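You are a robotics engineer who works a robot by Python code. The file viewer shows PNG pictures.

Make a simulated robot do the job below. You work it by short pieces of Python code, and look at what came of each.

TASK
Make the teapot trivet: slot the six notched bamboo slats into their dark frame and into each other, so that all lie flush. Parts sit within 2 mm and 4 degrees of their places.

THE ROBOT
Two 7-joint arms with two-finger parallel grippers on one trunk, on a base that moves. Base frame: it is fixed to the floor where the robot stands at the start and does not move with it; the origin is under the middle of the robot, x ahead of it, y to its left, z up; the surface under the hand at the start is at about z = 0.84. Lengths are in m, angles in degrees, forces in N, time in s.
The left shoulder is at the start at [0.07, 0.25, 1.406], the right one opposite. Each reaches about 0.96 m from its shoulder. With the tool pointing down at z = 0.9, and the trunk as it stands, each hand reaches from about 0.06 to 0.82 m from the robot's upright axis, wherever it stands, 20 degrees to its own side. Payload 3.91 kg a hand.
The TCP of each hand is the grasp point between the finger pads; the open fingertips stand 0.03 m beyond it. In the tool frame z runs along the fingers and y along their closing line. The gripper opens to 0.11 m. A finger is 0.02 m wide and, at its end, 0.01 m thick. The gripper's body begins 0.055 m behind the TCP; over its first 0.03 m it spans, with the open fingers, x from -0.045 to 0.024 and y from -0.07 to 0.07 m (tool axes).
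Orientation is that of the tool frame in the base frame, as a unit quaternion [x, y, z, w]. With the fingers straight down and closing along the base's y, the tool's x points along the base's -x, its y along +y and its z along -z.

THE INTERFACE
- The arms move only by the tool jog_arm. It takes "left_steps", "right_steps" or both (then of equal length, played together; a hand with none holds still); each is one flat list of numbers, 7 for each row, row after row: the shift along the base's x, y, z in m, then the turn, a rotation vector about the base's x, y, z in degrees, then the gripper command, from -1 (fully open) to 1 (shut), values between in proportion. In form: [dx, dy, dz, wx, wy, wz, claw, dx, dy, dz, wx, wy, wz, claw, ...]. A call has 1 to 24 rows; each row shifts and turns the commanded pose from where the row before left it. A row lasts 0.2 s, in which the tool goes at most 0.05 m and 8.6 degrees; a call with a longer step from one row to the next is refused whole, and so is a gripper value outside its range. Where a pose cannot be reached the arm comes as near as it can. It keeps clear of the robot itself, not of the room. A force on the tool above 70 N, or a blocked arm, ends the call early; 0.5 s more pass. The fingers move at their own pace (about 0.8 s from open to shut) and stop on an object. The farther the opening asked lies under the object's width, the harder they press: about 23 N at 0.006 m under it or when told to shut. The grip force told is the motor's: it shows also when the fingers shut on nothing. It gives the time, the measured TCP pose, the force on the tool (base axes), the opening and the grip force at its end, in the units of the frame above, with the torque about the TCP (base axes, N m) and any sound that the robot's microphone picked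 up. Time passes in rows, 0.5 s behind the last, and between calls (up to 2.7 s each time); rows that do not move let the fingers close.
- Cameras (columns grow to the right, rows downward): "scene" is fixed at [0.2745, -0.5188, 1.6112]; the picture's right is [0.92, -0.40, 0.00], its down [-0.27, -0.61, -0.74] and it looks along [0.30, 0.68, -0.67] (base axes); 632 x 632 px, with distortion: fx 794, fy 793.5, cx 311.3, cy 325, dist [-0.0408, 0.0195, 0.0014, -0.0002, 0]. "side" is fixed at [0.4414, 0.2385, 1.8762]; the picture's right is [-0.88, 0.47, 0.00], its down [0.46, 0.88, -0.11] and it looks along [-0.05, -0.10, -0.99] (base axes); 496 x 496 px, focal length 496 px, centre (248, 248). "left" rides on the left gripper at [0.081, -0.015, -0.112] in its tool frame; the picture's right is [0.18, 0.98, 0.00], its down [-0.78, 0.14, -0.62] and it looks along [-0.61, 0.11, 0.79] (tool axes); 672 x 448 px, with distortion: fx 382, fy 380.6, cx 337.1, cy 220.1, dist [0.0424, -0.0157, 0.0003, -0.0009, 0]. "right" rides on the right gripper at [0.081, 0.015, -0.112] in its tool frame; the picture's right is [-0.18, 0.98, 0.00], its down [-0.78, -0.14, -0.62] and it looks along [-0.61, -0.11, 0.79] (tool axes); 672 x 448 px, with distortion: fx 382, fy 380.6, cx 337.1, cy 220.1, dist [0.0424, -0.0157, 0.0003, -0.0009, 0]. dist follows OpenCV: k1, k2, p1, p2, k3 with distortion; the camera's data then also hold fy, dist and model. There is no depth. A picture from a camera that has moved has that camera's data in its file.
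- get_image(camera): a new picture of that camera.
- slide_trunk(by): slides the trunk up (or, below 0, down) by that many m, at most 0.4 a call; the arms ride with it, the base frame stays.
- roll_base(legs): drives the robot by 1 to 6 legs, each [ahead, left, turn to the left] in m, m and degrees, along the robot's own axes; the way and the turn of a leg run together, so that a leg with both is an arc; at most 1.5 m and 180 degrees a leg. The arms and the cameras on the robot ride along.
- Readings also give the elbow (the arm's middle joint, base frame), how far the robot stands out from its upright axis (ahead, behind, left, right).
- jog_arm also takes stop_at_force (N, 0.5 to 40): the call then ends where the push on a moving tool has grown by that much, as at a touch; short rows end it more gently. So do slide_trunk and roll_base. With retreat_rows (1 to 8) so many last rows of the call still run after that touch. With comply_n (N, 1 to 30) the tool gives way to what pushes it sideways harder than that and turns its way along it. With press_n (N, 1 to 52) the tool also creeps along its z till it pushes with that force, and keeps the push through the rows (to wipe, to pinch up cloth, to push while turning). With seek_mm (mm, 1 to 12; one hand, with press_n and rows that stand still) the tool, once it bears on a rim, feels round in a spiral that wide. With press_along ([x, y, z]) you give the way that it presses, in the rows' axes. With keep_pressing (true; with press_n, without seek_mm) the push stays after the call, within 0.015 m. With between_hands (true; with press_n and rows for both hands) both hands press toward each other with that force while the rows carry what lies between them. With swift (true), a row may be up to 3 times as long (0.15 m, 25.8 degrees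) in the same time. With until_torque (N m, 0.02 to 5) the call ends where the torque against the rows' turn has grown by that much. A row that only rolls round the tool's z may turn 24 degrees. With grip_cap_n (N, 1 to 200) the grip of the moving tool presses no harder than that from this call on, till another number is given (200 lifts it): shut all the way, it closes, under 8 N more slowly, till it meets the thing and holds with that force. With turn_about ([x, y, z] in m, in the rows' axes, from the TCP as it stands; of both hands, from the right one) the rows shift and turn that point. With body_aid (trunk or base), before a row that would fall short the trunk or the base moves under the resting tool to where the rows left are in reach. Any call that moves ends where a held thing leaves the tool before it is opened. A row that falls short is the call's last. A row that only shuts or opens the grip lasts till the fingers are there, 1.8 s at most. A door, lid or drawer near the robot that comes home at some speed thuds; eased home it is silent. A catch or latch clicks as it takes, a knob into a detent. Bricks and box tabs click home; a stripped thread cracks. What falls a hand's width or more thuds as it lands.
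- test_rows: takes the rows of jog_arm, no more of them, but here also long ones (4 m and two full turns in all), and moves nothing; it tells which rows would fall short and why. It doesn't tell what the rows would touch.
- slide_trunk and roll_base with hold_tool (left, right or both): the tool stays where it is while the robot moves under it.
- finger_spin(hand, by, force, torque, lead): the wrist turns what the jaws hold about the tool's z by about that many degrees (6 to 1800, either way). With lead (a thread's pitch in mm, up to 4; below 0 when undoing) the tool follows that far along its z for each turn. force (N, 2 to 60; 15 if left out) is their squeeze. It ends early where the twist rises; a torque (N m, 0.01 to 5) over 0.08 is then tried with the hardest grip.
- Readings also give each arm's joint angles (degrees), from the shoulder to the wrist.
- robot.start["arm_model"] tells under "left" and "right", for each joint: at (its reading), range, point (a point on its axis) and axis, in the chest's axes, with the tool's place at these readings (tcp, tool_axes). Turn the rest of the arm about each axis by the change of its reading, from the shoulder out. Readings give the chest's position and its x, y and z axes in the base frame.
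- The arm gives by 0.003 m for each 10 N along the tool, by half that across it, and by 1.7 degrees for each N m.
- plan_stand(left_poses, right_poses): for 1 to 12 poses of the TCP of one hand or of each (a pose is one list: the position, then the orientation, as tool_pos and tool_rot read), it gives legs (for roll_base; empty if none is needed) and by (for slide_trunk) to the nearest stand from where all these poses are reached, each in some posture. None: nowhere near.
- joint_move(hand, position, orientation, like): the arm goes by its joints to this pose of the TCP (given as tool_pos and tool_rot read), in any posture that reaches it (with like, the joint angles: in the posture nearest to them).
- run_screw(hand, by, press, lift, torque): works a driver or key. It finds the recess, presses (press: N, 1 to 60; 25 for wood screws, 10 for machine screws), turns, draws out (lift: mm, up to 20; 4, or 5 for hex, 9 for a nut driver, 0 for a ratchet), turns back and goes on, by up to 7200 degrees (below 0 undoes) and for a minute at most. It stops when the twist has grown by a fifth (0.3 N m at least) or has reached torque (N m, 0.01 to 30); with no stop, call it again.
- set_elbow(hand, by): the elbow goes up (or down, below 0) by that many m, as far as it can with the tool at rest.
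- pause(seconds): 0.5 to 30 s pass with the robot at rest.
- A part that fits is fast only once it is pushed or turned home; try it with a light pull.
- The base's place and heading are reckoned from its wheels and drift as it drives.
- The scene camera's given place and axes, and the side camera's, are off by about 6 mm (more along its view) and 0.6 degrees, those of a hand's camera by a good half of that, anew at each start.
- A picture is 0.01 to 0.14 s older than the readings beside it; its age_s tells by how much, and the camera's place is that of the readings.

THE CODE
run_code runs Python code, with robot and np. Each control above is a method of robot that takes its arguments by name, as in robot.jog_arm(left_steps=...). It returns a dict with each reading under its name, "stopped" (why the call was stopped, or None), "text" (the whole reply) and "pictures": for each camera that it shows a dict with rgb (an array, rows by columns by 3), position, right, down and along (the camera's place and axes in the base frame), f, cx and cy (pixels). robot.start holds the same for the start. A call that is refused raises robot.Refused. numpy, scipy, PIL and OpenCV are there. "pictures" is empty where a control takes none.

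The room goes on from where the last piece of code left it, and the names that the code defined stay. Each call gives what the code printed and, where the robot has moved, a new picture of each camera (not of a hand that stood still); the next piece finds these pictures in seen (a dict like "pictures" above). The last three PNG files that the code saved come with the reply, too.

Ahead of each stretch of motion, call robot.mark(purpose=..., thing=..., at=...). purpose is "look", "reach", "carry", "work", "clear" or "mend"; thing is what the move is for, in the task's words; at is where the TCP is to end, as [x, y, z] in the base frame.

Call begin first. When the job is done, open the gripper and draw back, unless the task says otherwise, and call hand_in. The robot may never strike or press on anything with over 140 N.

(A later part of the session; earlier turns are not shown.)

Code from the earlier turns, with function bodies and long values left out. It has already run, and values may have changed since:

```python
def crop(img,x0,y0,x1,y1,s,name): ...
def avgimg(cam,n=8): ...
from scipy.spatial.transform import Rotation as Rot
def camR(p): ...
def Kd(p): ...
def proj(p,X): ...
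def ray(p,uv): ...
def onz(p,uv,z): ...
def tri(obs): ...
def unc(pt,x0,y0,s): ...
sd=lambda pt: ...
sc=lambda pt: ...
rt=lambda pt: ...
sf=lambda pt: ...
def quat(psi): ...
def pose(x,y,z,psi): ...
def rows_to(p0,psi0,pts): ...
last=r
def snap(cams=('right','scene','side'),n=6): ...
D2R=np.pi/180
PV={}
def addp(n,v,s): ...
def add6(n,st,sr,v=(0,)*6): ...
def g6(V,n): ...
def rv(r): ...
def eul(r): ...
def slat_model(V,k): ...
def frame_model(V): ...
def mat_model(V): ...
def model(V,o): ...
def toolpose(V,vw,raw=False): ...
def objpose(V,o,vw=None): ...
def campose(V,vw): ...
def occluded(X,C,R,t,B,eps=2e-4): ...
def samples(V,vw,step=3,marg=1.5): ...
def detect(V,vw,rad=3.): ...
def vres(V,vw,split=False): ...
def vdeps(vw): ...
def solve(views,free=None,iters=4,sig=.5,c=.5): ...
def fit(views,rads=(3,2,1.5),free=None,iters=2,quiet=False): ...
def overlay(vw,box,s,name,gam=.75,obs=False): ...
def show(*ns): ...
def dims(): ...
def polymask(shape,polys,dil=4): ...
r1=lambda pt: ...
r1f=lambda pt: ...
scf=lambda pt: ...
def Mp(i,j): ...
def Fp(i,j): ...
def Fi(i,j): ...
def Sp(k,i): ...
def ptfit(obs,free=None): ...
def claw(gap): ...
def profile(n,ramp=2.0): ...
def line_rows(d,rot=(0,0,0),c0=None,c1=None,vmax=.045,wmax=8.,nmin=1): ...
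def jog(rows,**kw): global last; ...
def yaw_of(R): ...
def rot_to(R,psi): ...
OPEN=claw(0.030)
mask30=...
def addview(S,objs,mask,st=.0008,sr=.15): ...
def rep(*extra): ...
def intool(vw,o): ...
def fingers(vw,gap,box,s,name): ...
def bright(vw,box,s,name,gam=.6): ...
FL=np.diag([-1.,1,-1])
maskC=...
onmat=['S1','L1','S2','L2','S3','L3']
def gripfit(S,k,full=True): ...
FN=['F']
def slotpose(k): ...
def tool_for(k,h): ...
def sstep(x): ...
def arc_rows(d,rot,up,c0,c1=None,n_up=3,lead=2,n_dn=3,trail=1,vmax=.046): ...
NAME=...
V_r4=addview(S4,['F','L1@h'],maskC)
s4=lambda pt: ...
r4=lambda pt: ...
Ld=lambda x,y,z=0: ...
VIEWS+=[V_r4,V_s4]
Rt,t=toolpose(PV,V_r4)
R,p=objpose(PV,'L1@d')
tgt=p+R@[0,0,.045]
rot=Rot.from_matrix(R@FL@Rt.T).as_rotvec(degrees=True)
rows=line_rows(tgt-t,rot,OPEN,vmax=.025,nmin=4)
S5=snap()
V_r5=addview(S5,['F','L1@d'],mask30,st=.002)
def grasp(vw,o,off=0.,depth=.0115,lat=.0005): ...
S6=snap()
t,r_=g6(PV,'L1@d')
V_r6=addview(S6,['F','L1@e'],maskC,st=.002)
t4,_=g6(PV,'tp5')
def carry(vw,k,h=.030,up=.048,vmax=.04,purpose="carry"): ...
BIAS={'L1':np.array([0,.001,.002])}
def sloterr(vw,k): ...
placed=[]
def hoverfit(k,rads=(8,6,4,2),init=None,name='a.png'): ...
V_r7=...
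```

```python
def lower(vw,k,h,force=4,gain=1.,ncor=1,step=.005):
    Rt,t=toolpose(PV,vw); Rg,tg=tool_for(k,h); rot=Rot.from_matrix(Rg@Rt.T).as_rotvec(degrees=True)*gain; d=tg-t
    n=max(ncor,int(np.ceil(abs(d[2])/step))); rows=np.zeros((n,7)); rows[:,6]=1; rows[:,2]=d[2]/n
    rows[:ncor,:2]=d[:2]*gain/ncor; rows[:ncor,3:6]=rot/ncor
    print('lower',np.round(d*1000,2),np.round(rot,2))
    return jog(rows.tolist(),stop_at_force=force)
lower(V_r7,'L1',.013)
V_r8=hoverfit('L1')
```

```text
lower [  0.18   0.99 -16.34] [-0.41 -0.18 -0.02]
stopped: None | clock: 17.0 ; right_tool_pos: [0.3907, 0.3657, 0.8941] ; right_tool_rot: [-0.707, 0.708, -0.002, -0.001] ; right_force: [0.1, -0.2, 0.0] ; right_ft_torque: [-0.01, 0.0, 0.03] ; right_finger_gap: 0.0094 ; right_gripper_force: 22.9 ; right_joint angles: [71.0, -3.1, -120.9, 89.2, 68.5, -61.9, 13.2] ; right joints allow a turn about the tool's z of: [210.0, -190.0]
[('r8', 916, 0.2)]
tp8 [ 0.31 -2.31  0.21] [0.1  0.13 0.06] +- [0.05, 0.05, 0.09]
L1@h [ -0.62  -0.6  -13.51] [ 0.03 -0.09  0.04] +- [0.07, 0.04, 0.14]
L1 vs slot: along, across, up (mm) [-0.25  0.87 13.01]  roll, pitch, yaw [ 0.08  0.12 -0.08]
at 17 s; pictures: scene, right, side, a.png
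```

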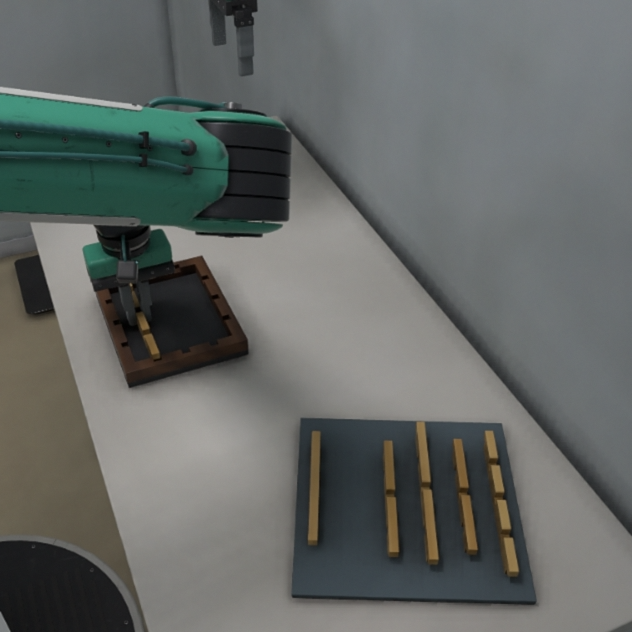

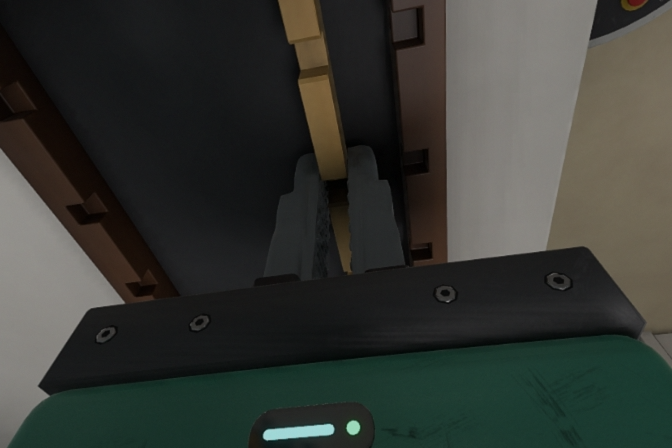

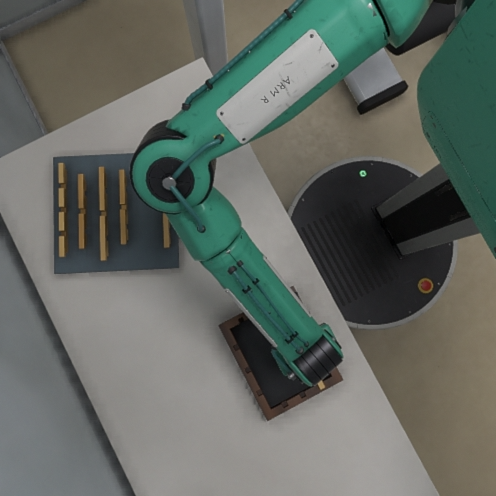

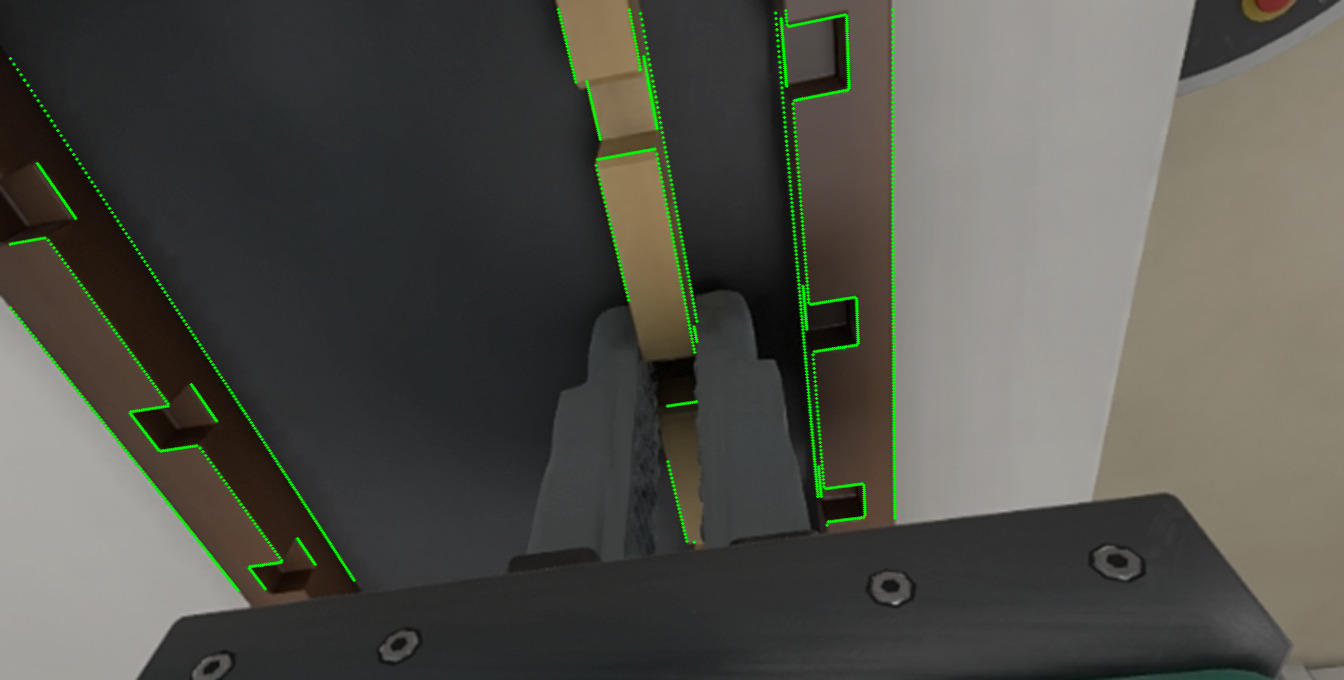

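```python
def seat(vw,k,h=.0015,force=6,first=.001,step=.0035):
    Rt,t=toolpose(PV,vw); Rg,tg=tool_for(k,h); rot=Rot.from_matrix(Rg@Rt.T).as_rotvec(degrees=True); d=tg-t
    n=int(np.ceil((abs(d[2])-first)/step)); rows=[[d[0],d[1],-first,*rot,1]]+[[0,0,(d[2]+first)/n,0,0,0,1]]*n
    print('seat',np.round(d*1000,2),np.round(rot,2))
    return jog(rows,stop_at_force=force)
seat(V_r8,'L1')
V_r9=hoverfit('L1')
crop(V_r9['S']['scene']['rgb'],85,245,255,400,6,'b.png')
```

```text
seat [  0.85   0.22 -11.51] [ 0.12 -0.08  0.08]
stopped: stopped in row 5 (right hand): the force on the tool changed by as much as was asked; the commanded pose now lies on the row's line, as far along as the tool got | clock: 18.9 ; right_tool_pos: [0.394, 0.367, 0.884] ; right_tool_rot: [-0.707, 0.708, -0.002, -0.001] ; right_force: [0.4, -1.7, 0.1] ; right_ft_torque: [-0.02, 0.02, -0.03] ; right_finger_gap: 0.0094 ; right_gripper_force: 23.1 ; right_joint angles: [70.1, -3.3, -121.2, 87.8, 68.1, -61.4, 12.5] ; right joints allow a turn about the tool's z of: [210.0, -190.0] ; stopped in row 5 (right hand): the force on the tool changed by as much as was asked; the commanded pose now lies on the row's line, as far along as the tool got
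[('r9', 846, 0.22)]
tp9 [ 1.56 -3.79  0.66] [0.02 0.13 0.12] +- [0.04, 0.05, 0.09]
L1@h [ -0.62  -0.59 -13.51] [ 0.02 -0.09  0.09] +- [0.07, 0.04, 0.14]
L1 vs slot: along, across, up (mm) [-0.15 -0.72  3.6 ]  roll, pitch, yaw [0.1  0.16 0.04]
at 19 s; pictures: scene, right, side, a.png, b.png
```

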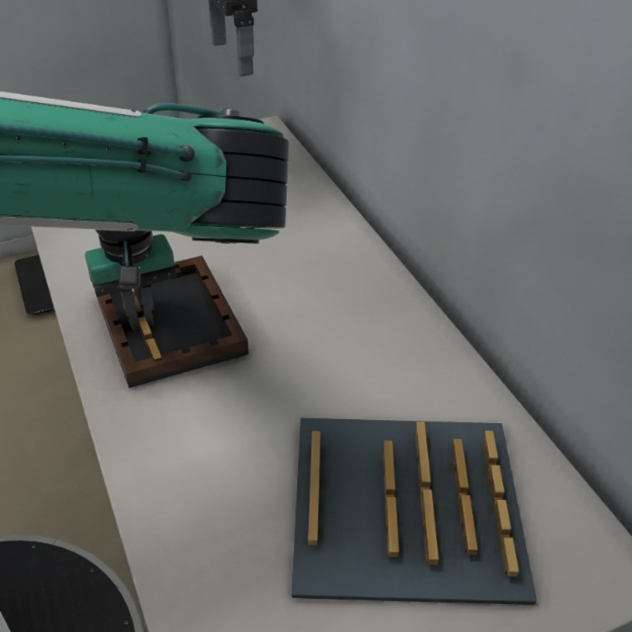

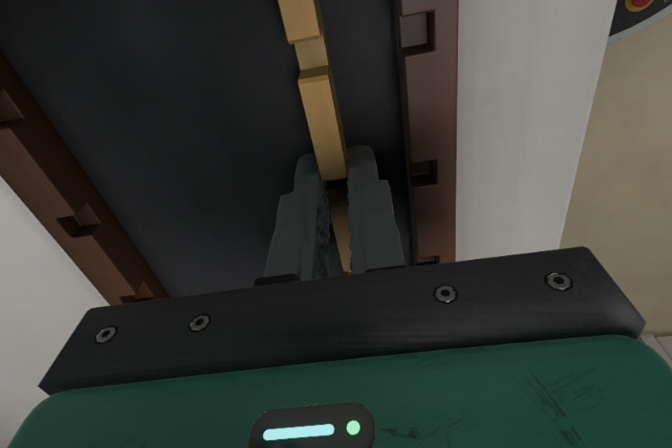

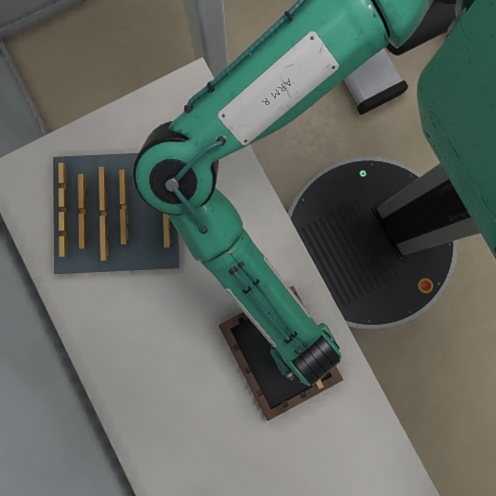

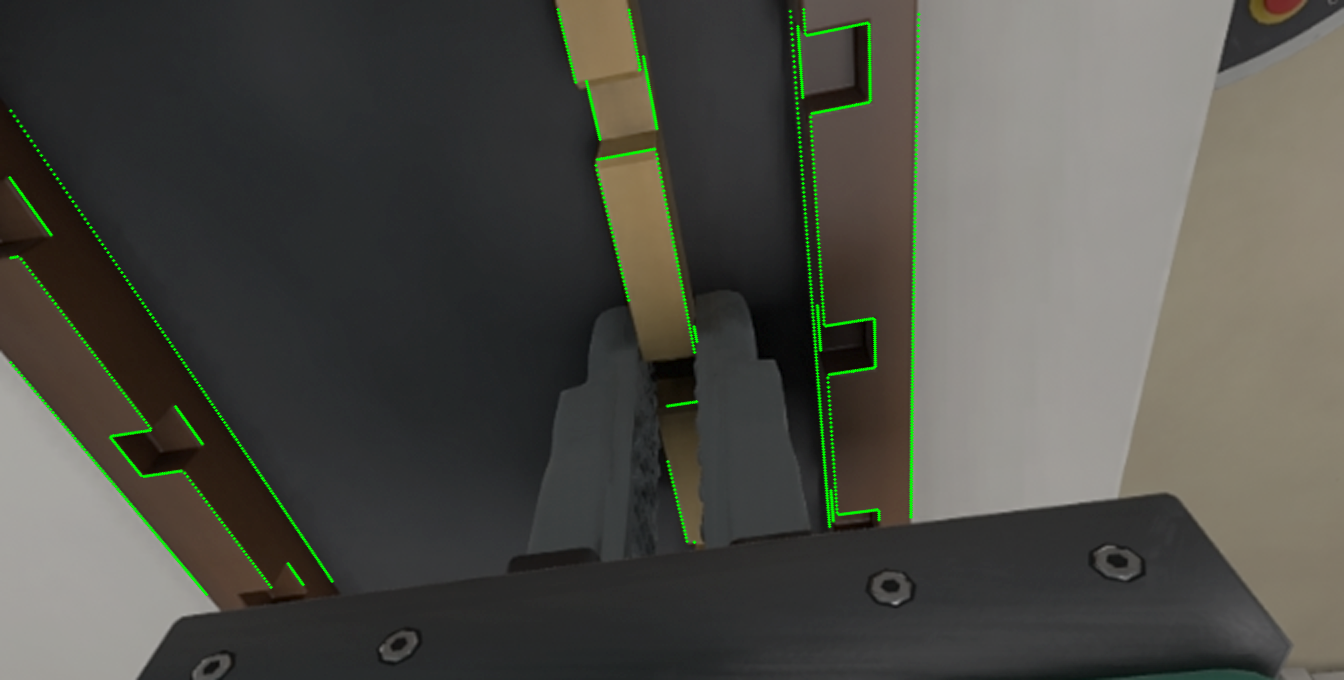

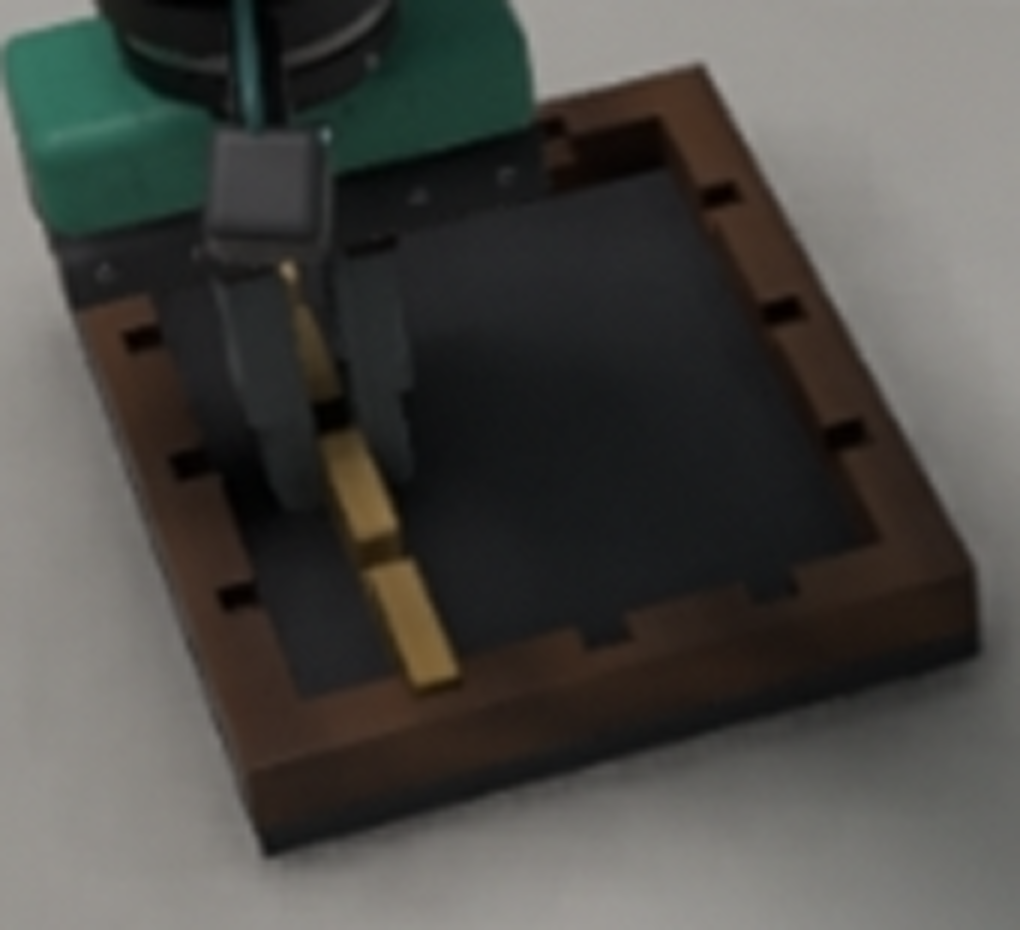

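```python
REL=claw(.022)
def setplaced(vw,k):
    R,p=objpose(PV,k+'@h',vw); r=Rot.from_matrix(R).as_euler('xyz'); add6(k+'@p',(.0008,.0008,.0005),(.3,.1,.4),np.r_[p,0,0,r[2]]); placed.append(k)
def release_and_next(vw,k,k2,off=0.):
    setplaced(vw,k); Rt,t=toolpose(PV,vw); R,p=objpose(PV,k2+'@m')
    tgt=p+R@[off,.0005,.052]; rot=Rot.from_matrix(R@FL@Rt.T).as_rotvec(degrees=True)
    rows=arc_rows(tgt-t+[.001,-.0025,.0003],rot,.052,REL,OPEN,n_dn=2,trail=0)
    tr=robot.test_rows(right_steps=[float(v) for r_ in rows for v in r_])['text']; print(tr,len(rows)); assert 'every row' in tr
    robot.mark(purpose="clear",thing=NAME[k],at=[float(v) for v in t+[0,0,.04]])
    jog([[0]*6+[REL]])
    assert last['right_finger_gap']>.018
    robot.mark(purpose="reach",thing=NAME[k2],at=[float(v) for v in p+R@[off,0,.0135]])
    jog(rows)
    S=snap(); v=addview(S,['M']+[j+'@m' for j in onmat],mask30,st=.0015)
    fit([v],(8,6,4,2,1.5),free=lambda n:n.startswith(v['tp']+'.')); show(v['tp']); print(intool(v,k2+'@m'))
    overlay(v,(0,0,672,340),2,'a.png'); return v
V_r10=release_and_next(V_r9,'L1','L3')
crop(V_r10['S']['side']['rgb'],205,275,355,430,6,'b.png')
```

```text
every row is in reach 17
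stopped: None | clock: 19.5 ; right_tool_pos: [0.3918, 0.3666, 0.8855] ; right_tool_rot: [-0.706, 0.709, 0.0, 0.001] ; right_force: [-0.5, -0.3, -0.4] ; right_mean force: [0.25, -0.35, -0.1] ; right_ft_torque: [0.0, -0.01, 0.02] ; right_finger_gap: 0.0224 ; right_gripper_force: 0.1 ; right_joint angles: [70.0, -3.1, -121.2, 88.1, 67.7, -61.1, 12.9] ; right joints allow a turn about the tool's z of: [210.0, -190.0]
stopped: None | clock: 24.1 ; right_tool_pos: [0.6975, -0.0979, 0.92] ; right_tool_rot: [-0.54, 0.842, -0.003, 0.002] ; right_force: [0.7, 0.5, 0.2] ; right_ft_torque: [0.03, -0.02, 0.0] ; right_finger_gap: 0.0284 ; right_gripper_force: 0.1 ; right_joint angles: [75.3, 34.2, -113.3, 56.6, 97.0, -56.5, -42.2] ; right joints allow a turn about the tool's z of: [220.0, -120.0]
[('r10', 1149, 0.26)]
tp10 [-0.64 -0.03 -0.61] [-0.06  0.05 -0.1 ] +- [0.06, 0.06, 0.09]
(array([-0.0017, -0.001 , -0.0523]), array([ 0.0065,  0.001 , -0.0003]))
at 24 s; pictures: scene, right, side, a.png, b.png
```

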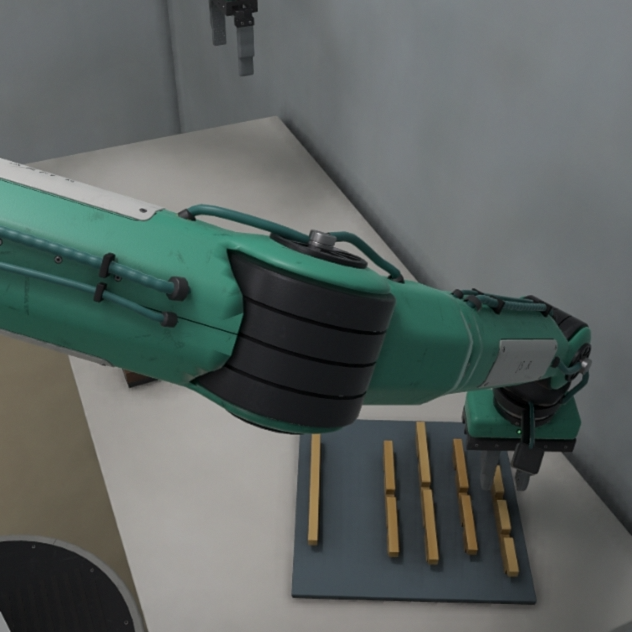

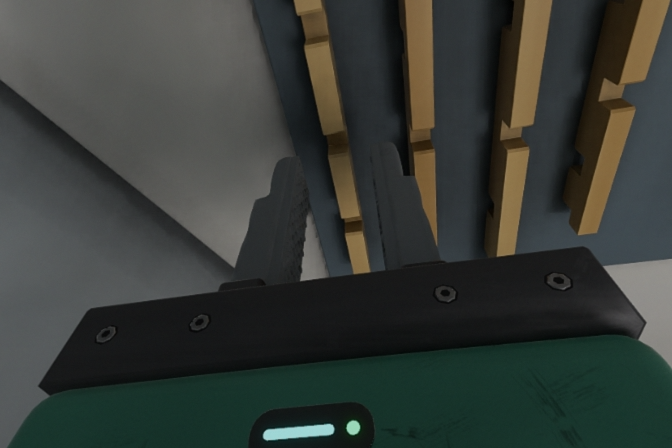

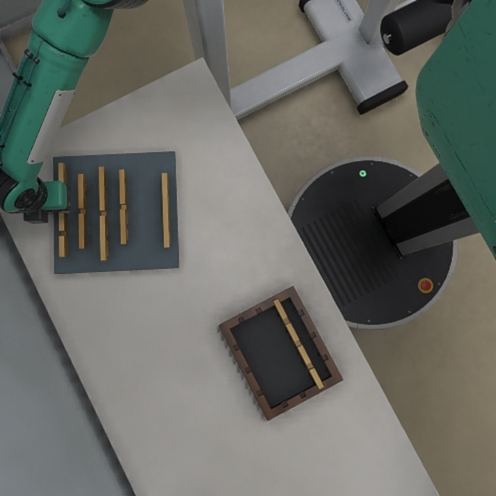

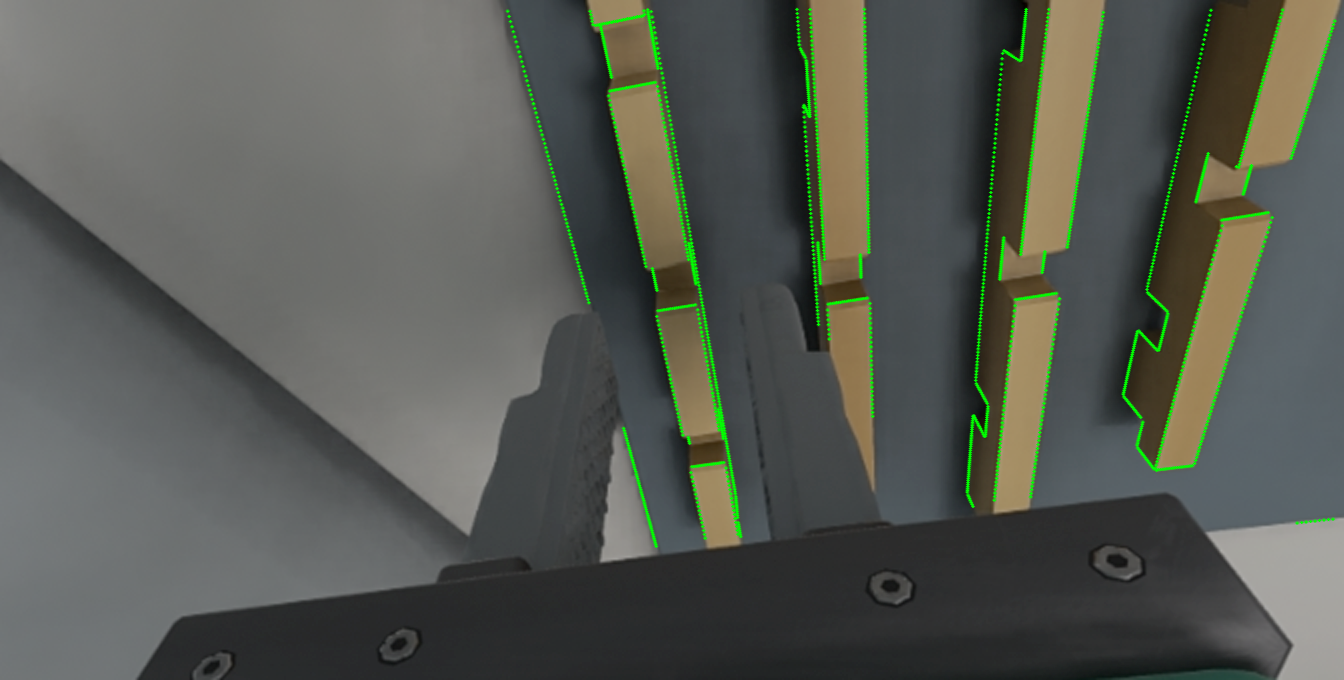

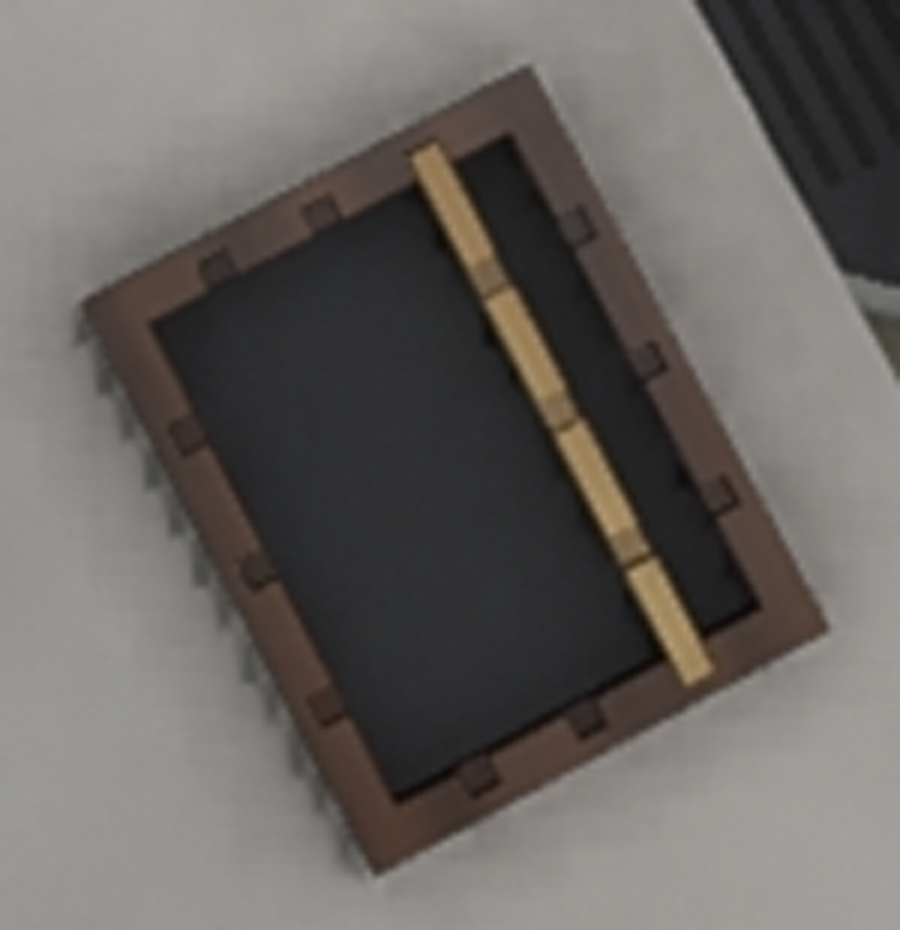

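```python
def gripfit(S,k):
    onmat.remove(k); t,r=g6(PV,k+'@m'); add6(k+'@g@m',(.0005,.0005,0),(0,0,.4),np.r_[t,r])
    v=addview(S,['M']+[j+'@m' for j in onmat]+[k+'@g@m'],maskC,st=.0015)
    fit([v],(8,6,4,2,1.5),free=lambda n:n.startswith(v['tp']+'.') or n.startswith(k+'@g'))
    t,r=intool(v,k+'@g@m'); r[0]=0; add6(k+'@h',(.0003,.0003,.00015),(.1,.1,.2),np.r_[t,r])
    show(v['tp'],k+'@m',k+'@g@m',k+'@h'); return v
def pick_carry(vw,k,off=0.,h=.030):
    grasp(vw,k+'@m',off=off,depth=.0138)
    assert .008<last['right_finger_gap']<.011 and not last['stopped']
    v=gripfit(snap(('right',)),k); overlay(v,(0,0,672,340),2,'b.png')
    BIAS[k]=np.array([-.001,.0025,-.0003])
    carry(v,k,h=h,up=.050,vmax=.036)
    return v,(None if last['stopped'] else hoverfit(k))
V_r11,V_r12=pick_carry(V_r10,'L3')
show('L1@p'); print(slotpose('L1')[1])
```

```text
grasp delta [  0.   -1.9 -38.5] [ 0.1   0.36 -0.02]
stopped: None | clock: 26.0 ; right_tool_pos: [0.696, -0.1013, 0.8793] ; right_tool_rot: [-0.539, 0.842, 0.0, 0.002] ; right_force: [0.2, 0.3, -0.3] ; right_mean force: [0.03, 0.09, 0.03] ; right_ft_torque: [-0.01, 0.02, 0.02] ; right_finger_gap: 0.0095 ; right_gripper_force: 23.3 ; right_joint angles: [70.5, 31.3, -111.5, 49.7, 97.6, -54.8, -45.9] ; right joints allow a turn about the tool's z of: [220.0, -120.0]
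[('r11', 888, 0.27)]
tp11 [-1.05  0.    0.68] [-0.04 -0.13  0.02] +- [0.05, 0.12, 0.1]
L3@m [ 696.67 -100.7     0.  ] [ 0.    0.   65.23] +- [0.61, 0.64, 0.0]
L3@g@m [ 696.83 -100.99    0.  ] [ 0.    0.   65.19] +- [0.06, 0.12, 0.0]
L3@h [  1.12  -0.6  -12.74] [0.   0.05 0.01] +- [0.0, 0.0, 0.0]
every row is in reach 20 [0.4732 0.3623 0.9105] [ 0.0572  0.2612 24.9157]
stopped: None | clock: 31.2 ; right_tool_pos: [0.472, 0.3659, 0.9105] ; right_tool_rot: [0.708, -0.706, -0.003, 0.0] ; right_force: [0.2, 0.7, 0.9] ; right_ft_torque: [0.02, -0.03, 0.0] ; right_finger_gap: 0.0095 ; right_gripper_force: 22.9 ; right_joint angles: [74.0, -2.3, -118.7, 79.9, 77.4, -60.1, -0.6] ; right joints allow a turn about the tool's z of: [180.0, -170.0]
[('r12', 1053, 0.16)]
tp12 [ 0.51 -2.4   0.61] [ 0.04 -0.03 -0.08] +- [0.08, 0.06, 0.09]
L3@h [  1.09  -0.61 -12.69] [ 0.02  0.06 -0.02] +- [0.07, 0.05, 0.14]
L3 vs slot: along, across, up (mm) [-0.16 -0.06 29.8 ]  roll, pitch, yaw [ 0.41 -0.23  0.09]
L1@p [394.21 363.25 871.21] [ 0.12 -0.01 90.02] +- [0.11, 0.11, 0.22]
[0.3937 0.3632 0.8678]
at 31 s; pictures: scene, right, side, b.png, a.png
```

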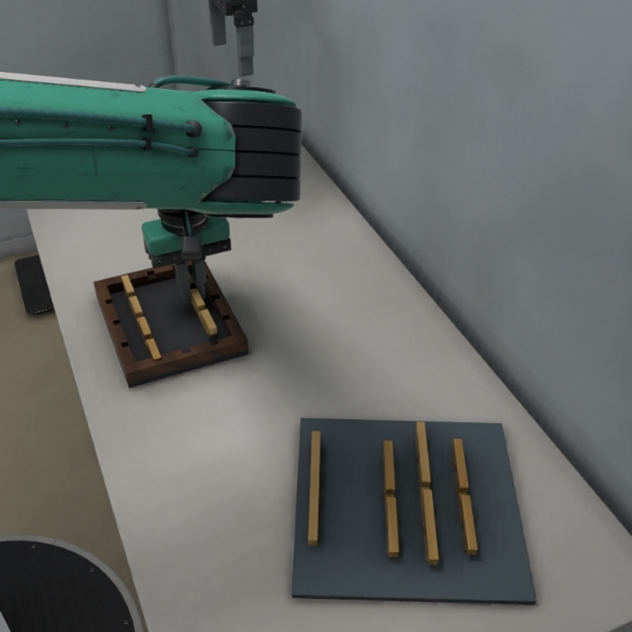

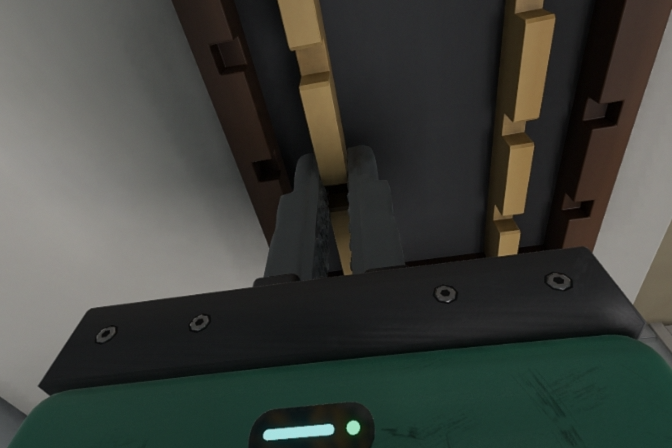

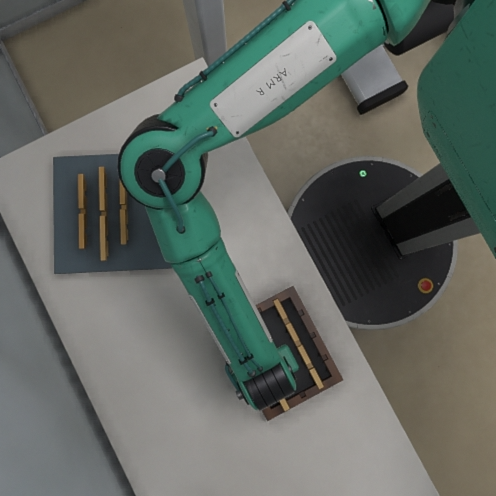

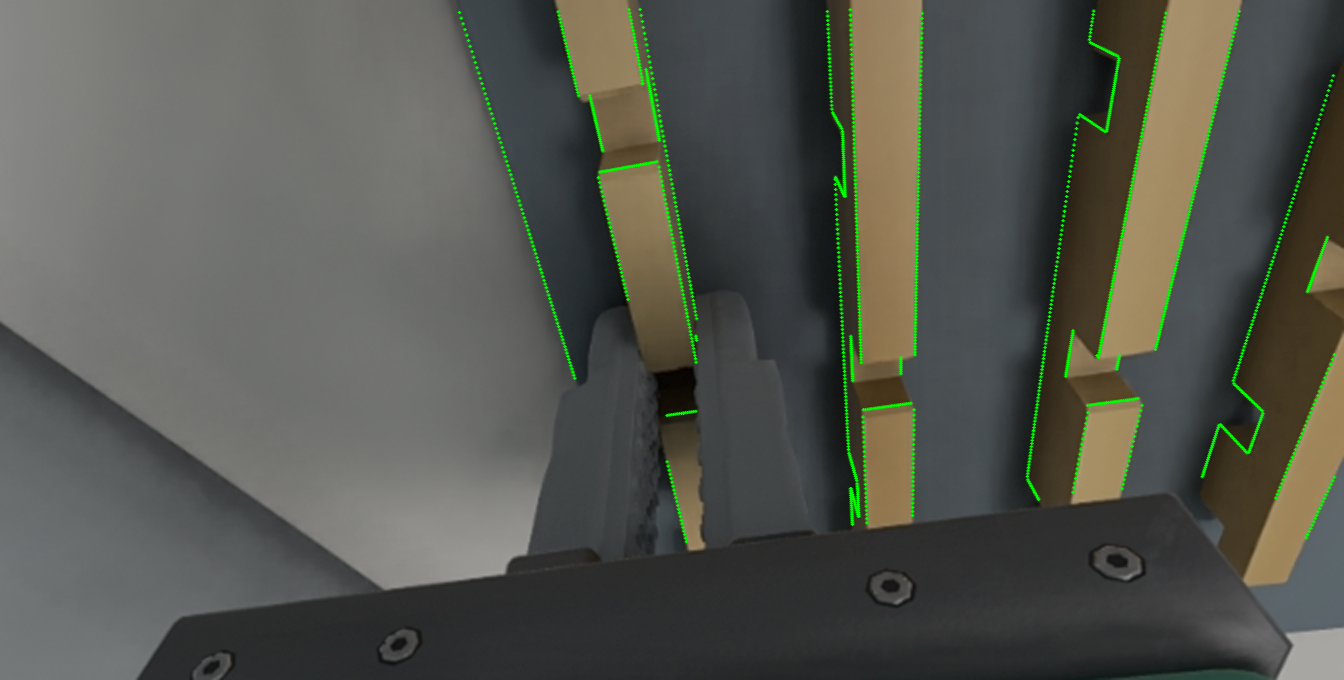

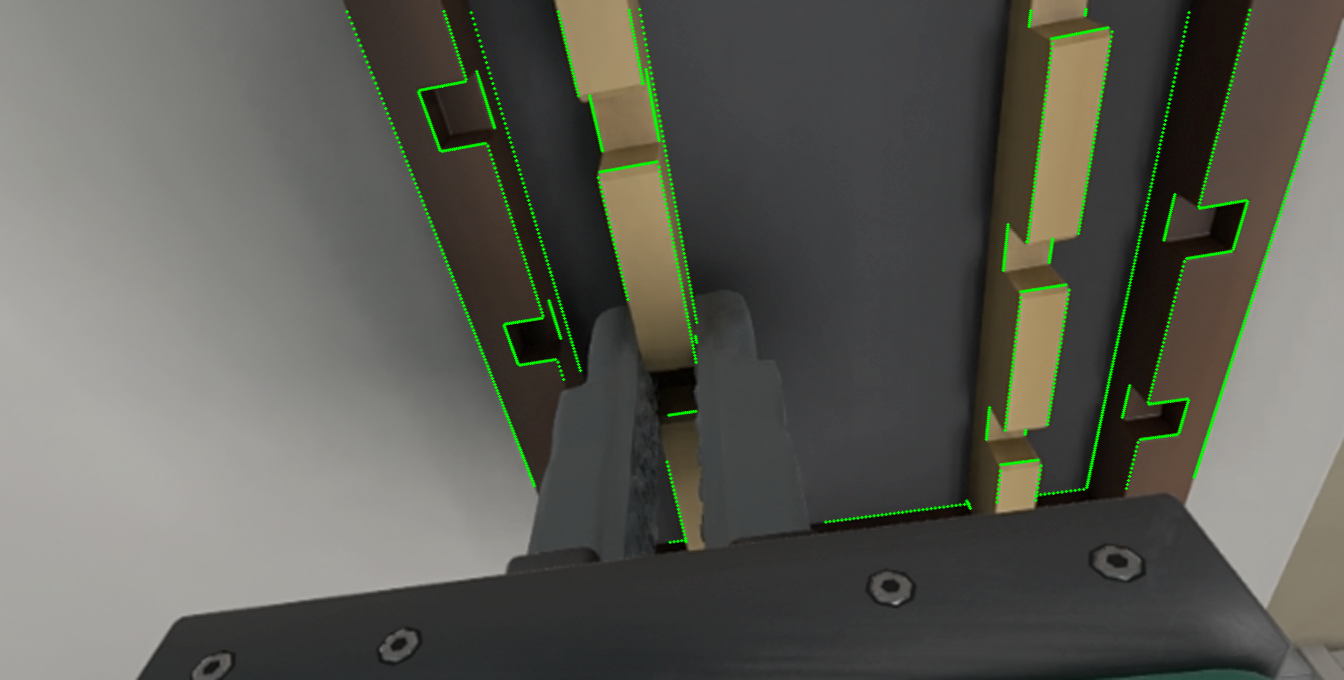

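```python
def corr(vw,k,h,dead=(.6,.35,.12),aim=(0,0)):
    Rs,ts=slotpose(k); R,p=objpose(PV,k+'@h',vw); a=Rot.from_matrix(Rs.T@R).as_rotvec(degrees=True)
    a=np.where(abs(a)>dead,a,0); rot=-Rs@a
    Rt,t=toolpose(PV,vw); q=p+R@[0,0,-.010]; q=t+rv(rot*D2R)@(q-t)
    return ts+Rs@[aim[0],aim[1],h-.010]-q,rot
def lower(vw,k,h,force=4,step=.005,first=None,**kw):
    d,rot=corr(vw,k,h,**kw)
    if first is None: n=int(np.ceil(abs(d[2])/step)); first=abs(d[2])/n
    n=int(np.ceil((abs(d[2])-first)/step-1e-6)); rows=[[d[0],d[1],-first,*rot,1]]+([[0,0,(d[2]+first)/n,0,0,0,1]]*n if n>0 else [])
    print('lower',np.round(d*1000,2),np.round(rot,2))
    return jog(rows,stop_at_force=force)
lower(V_r12,'L3',.013)
V_r13=hoverfit('L3')
```

```text
lower [  0.01   0.12 -16.8 ] [0. 0. 0.]
stopped: None | clock: 32.4 ; right_tool_pos: [0.4704, 0.3638, 0.8935] ; right_tool_rot: [0.708, -0.706, -0.003, 0.0] ; right_force: [-0.6, 0.2, -0.5] ; right_ft_torque: [0.02, 0.02, -0.05] ; right_finger_gap: 0.0095 ; right_gripper_force: 23.1 ; right_joint angles: [72.3, -2.8, -119.2, 77.9, 76.6, -59.3, -1.2] ; right joints allow a turn about the tool's z of: [180.0, -170.0]
[('r13', 980, 0.17)]
tp13 [ 1.09 -2.86 -0.21] [0.04 0.05 0.03] +- [0.06, 0.05, 0.08]
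L3@h [  1.1   -0.6  -12.71] [ 0.02  0.06 -0.  ] +- [0.07, 0.05, 0.14]
L3 vs slot: along, across, up (mm) [-0.14  0.66 13.46]  roll, pitch, yaw [ 0.4  -0.28  0.11]
at 32 s; pictures: scene, right, side, a.png
```

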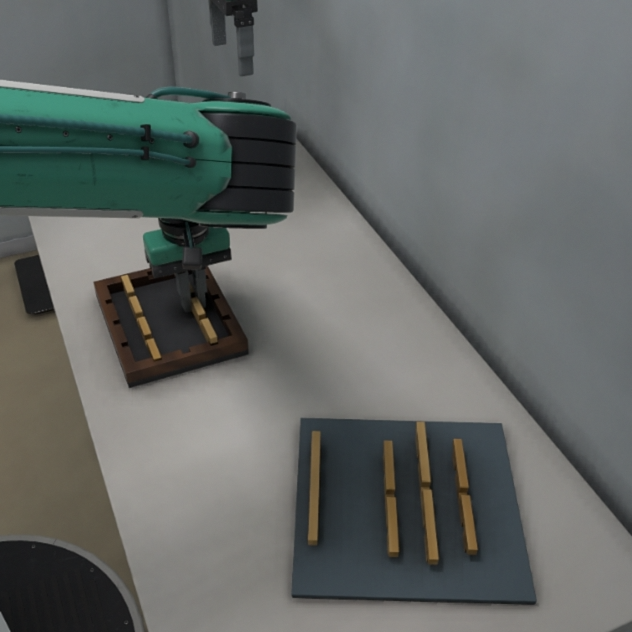

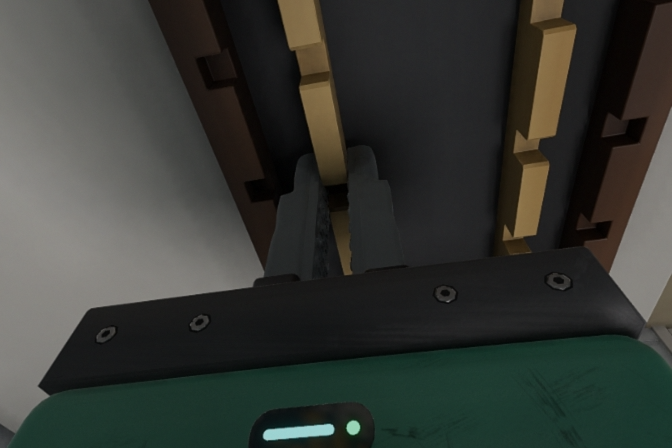

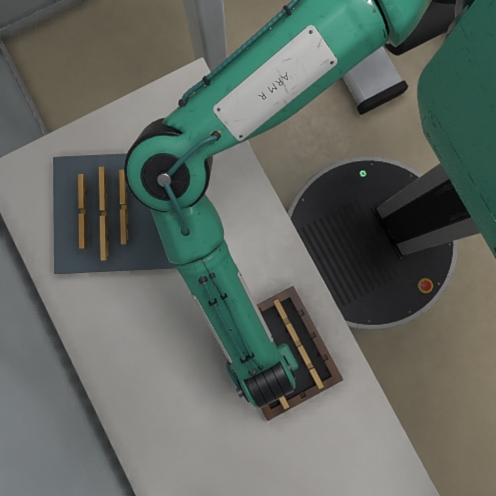

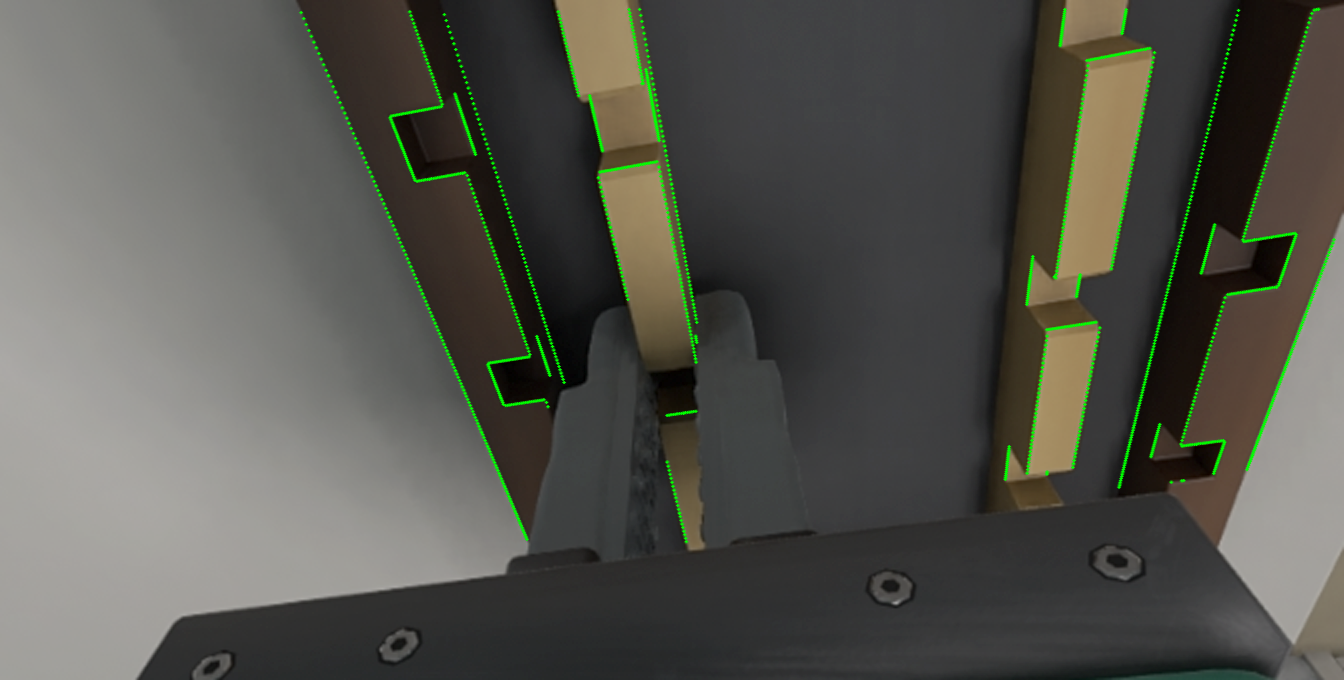

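```python
lower(V_r13,'L3',.001,force=6,step=.0035,first=.001,aim=(0,.00025))
V_r14=hoverfit('L3')
crop(V_r14['S']['scene']['rgb'],85,245,255,400,6,'b.png')
```

```text
lower [  0.48   0.09 -12.46] [0. 0. 0.]
stopped: stopped in row 5 (right hand): the force on the tool changed by as much as was asked; the commanded pose now lies on the row's line, as far along as the tool got | clock: 34.4 ; right_tool_pos: [0.4725, 0.3649, 0.8832] ; right_tool_rot: [0.708, -0.706, -0.003, 0.0] ; right_force: [-0.1, -0.1, 1.1] ; right_ft_torque: [0.03, -0.01, -0.03] ; right_finger_gap: 0.0095 ; right_gripper_force: 23.1 ; right_joint angles: [71.1, -3.2, -119.5, 76.3, 76.0, -59.0, -1.7] ; right joints allow a turn about the tool's z of: [210.0, -170.0] ; stopped in row 5 (right hand): the force on the tool changed by as much as was asked; the commanded pose now lies on the row's line, as far along as the tool got
[('r14', 901, 0.16)]
tp14 [ 0.44 -3.24  0.98] [ 0.11 -0.04  0.03] +- [0.06, 0.05, 0.07]
L3@h [  1.08  -0.59 -12.71] [ 0.02  0.06 -0.01] +- [0.07, 0.05, 0.14]
L3 vs slot: along, across, up (mm) [ 0.07 -0.01  3.01]  roll, pitch, yaw [ 0.3  -0.11  0.11]
at 34 s; pictures: scene, right, side, a.png, b.png
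```

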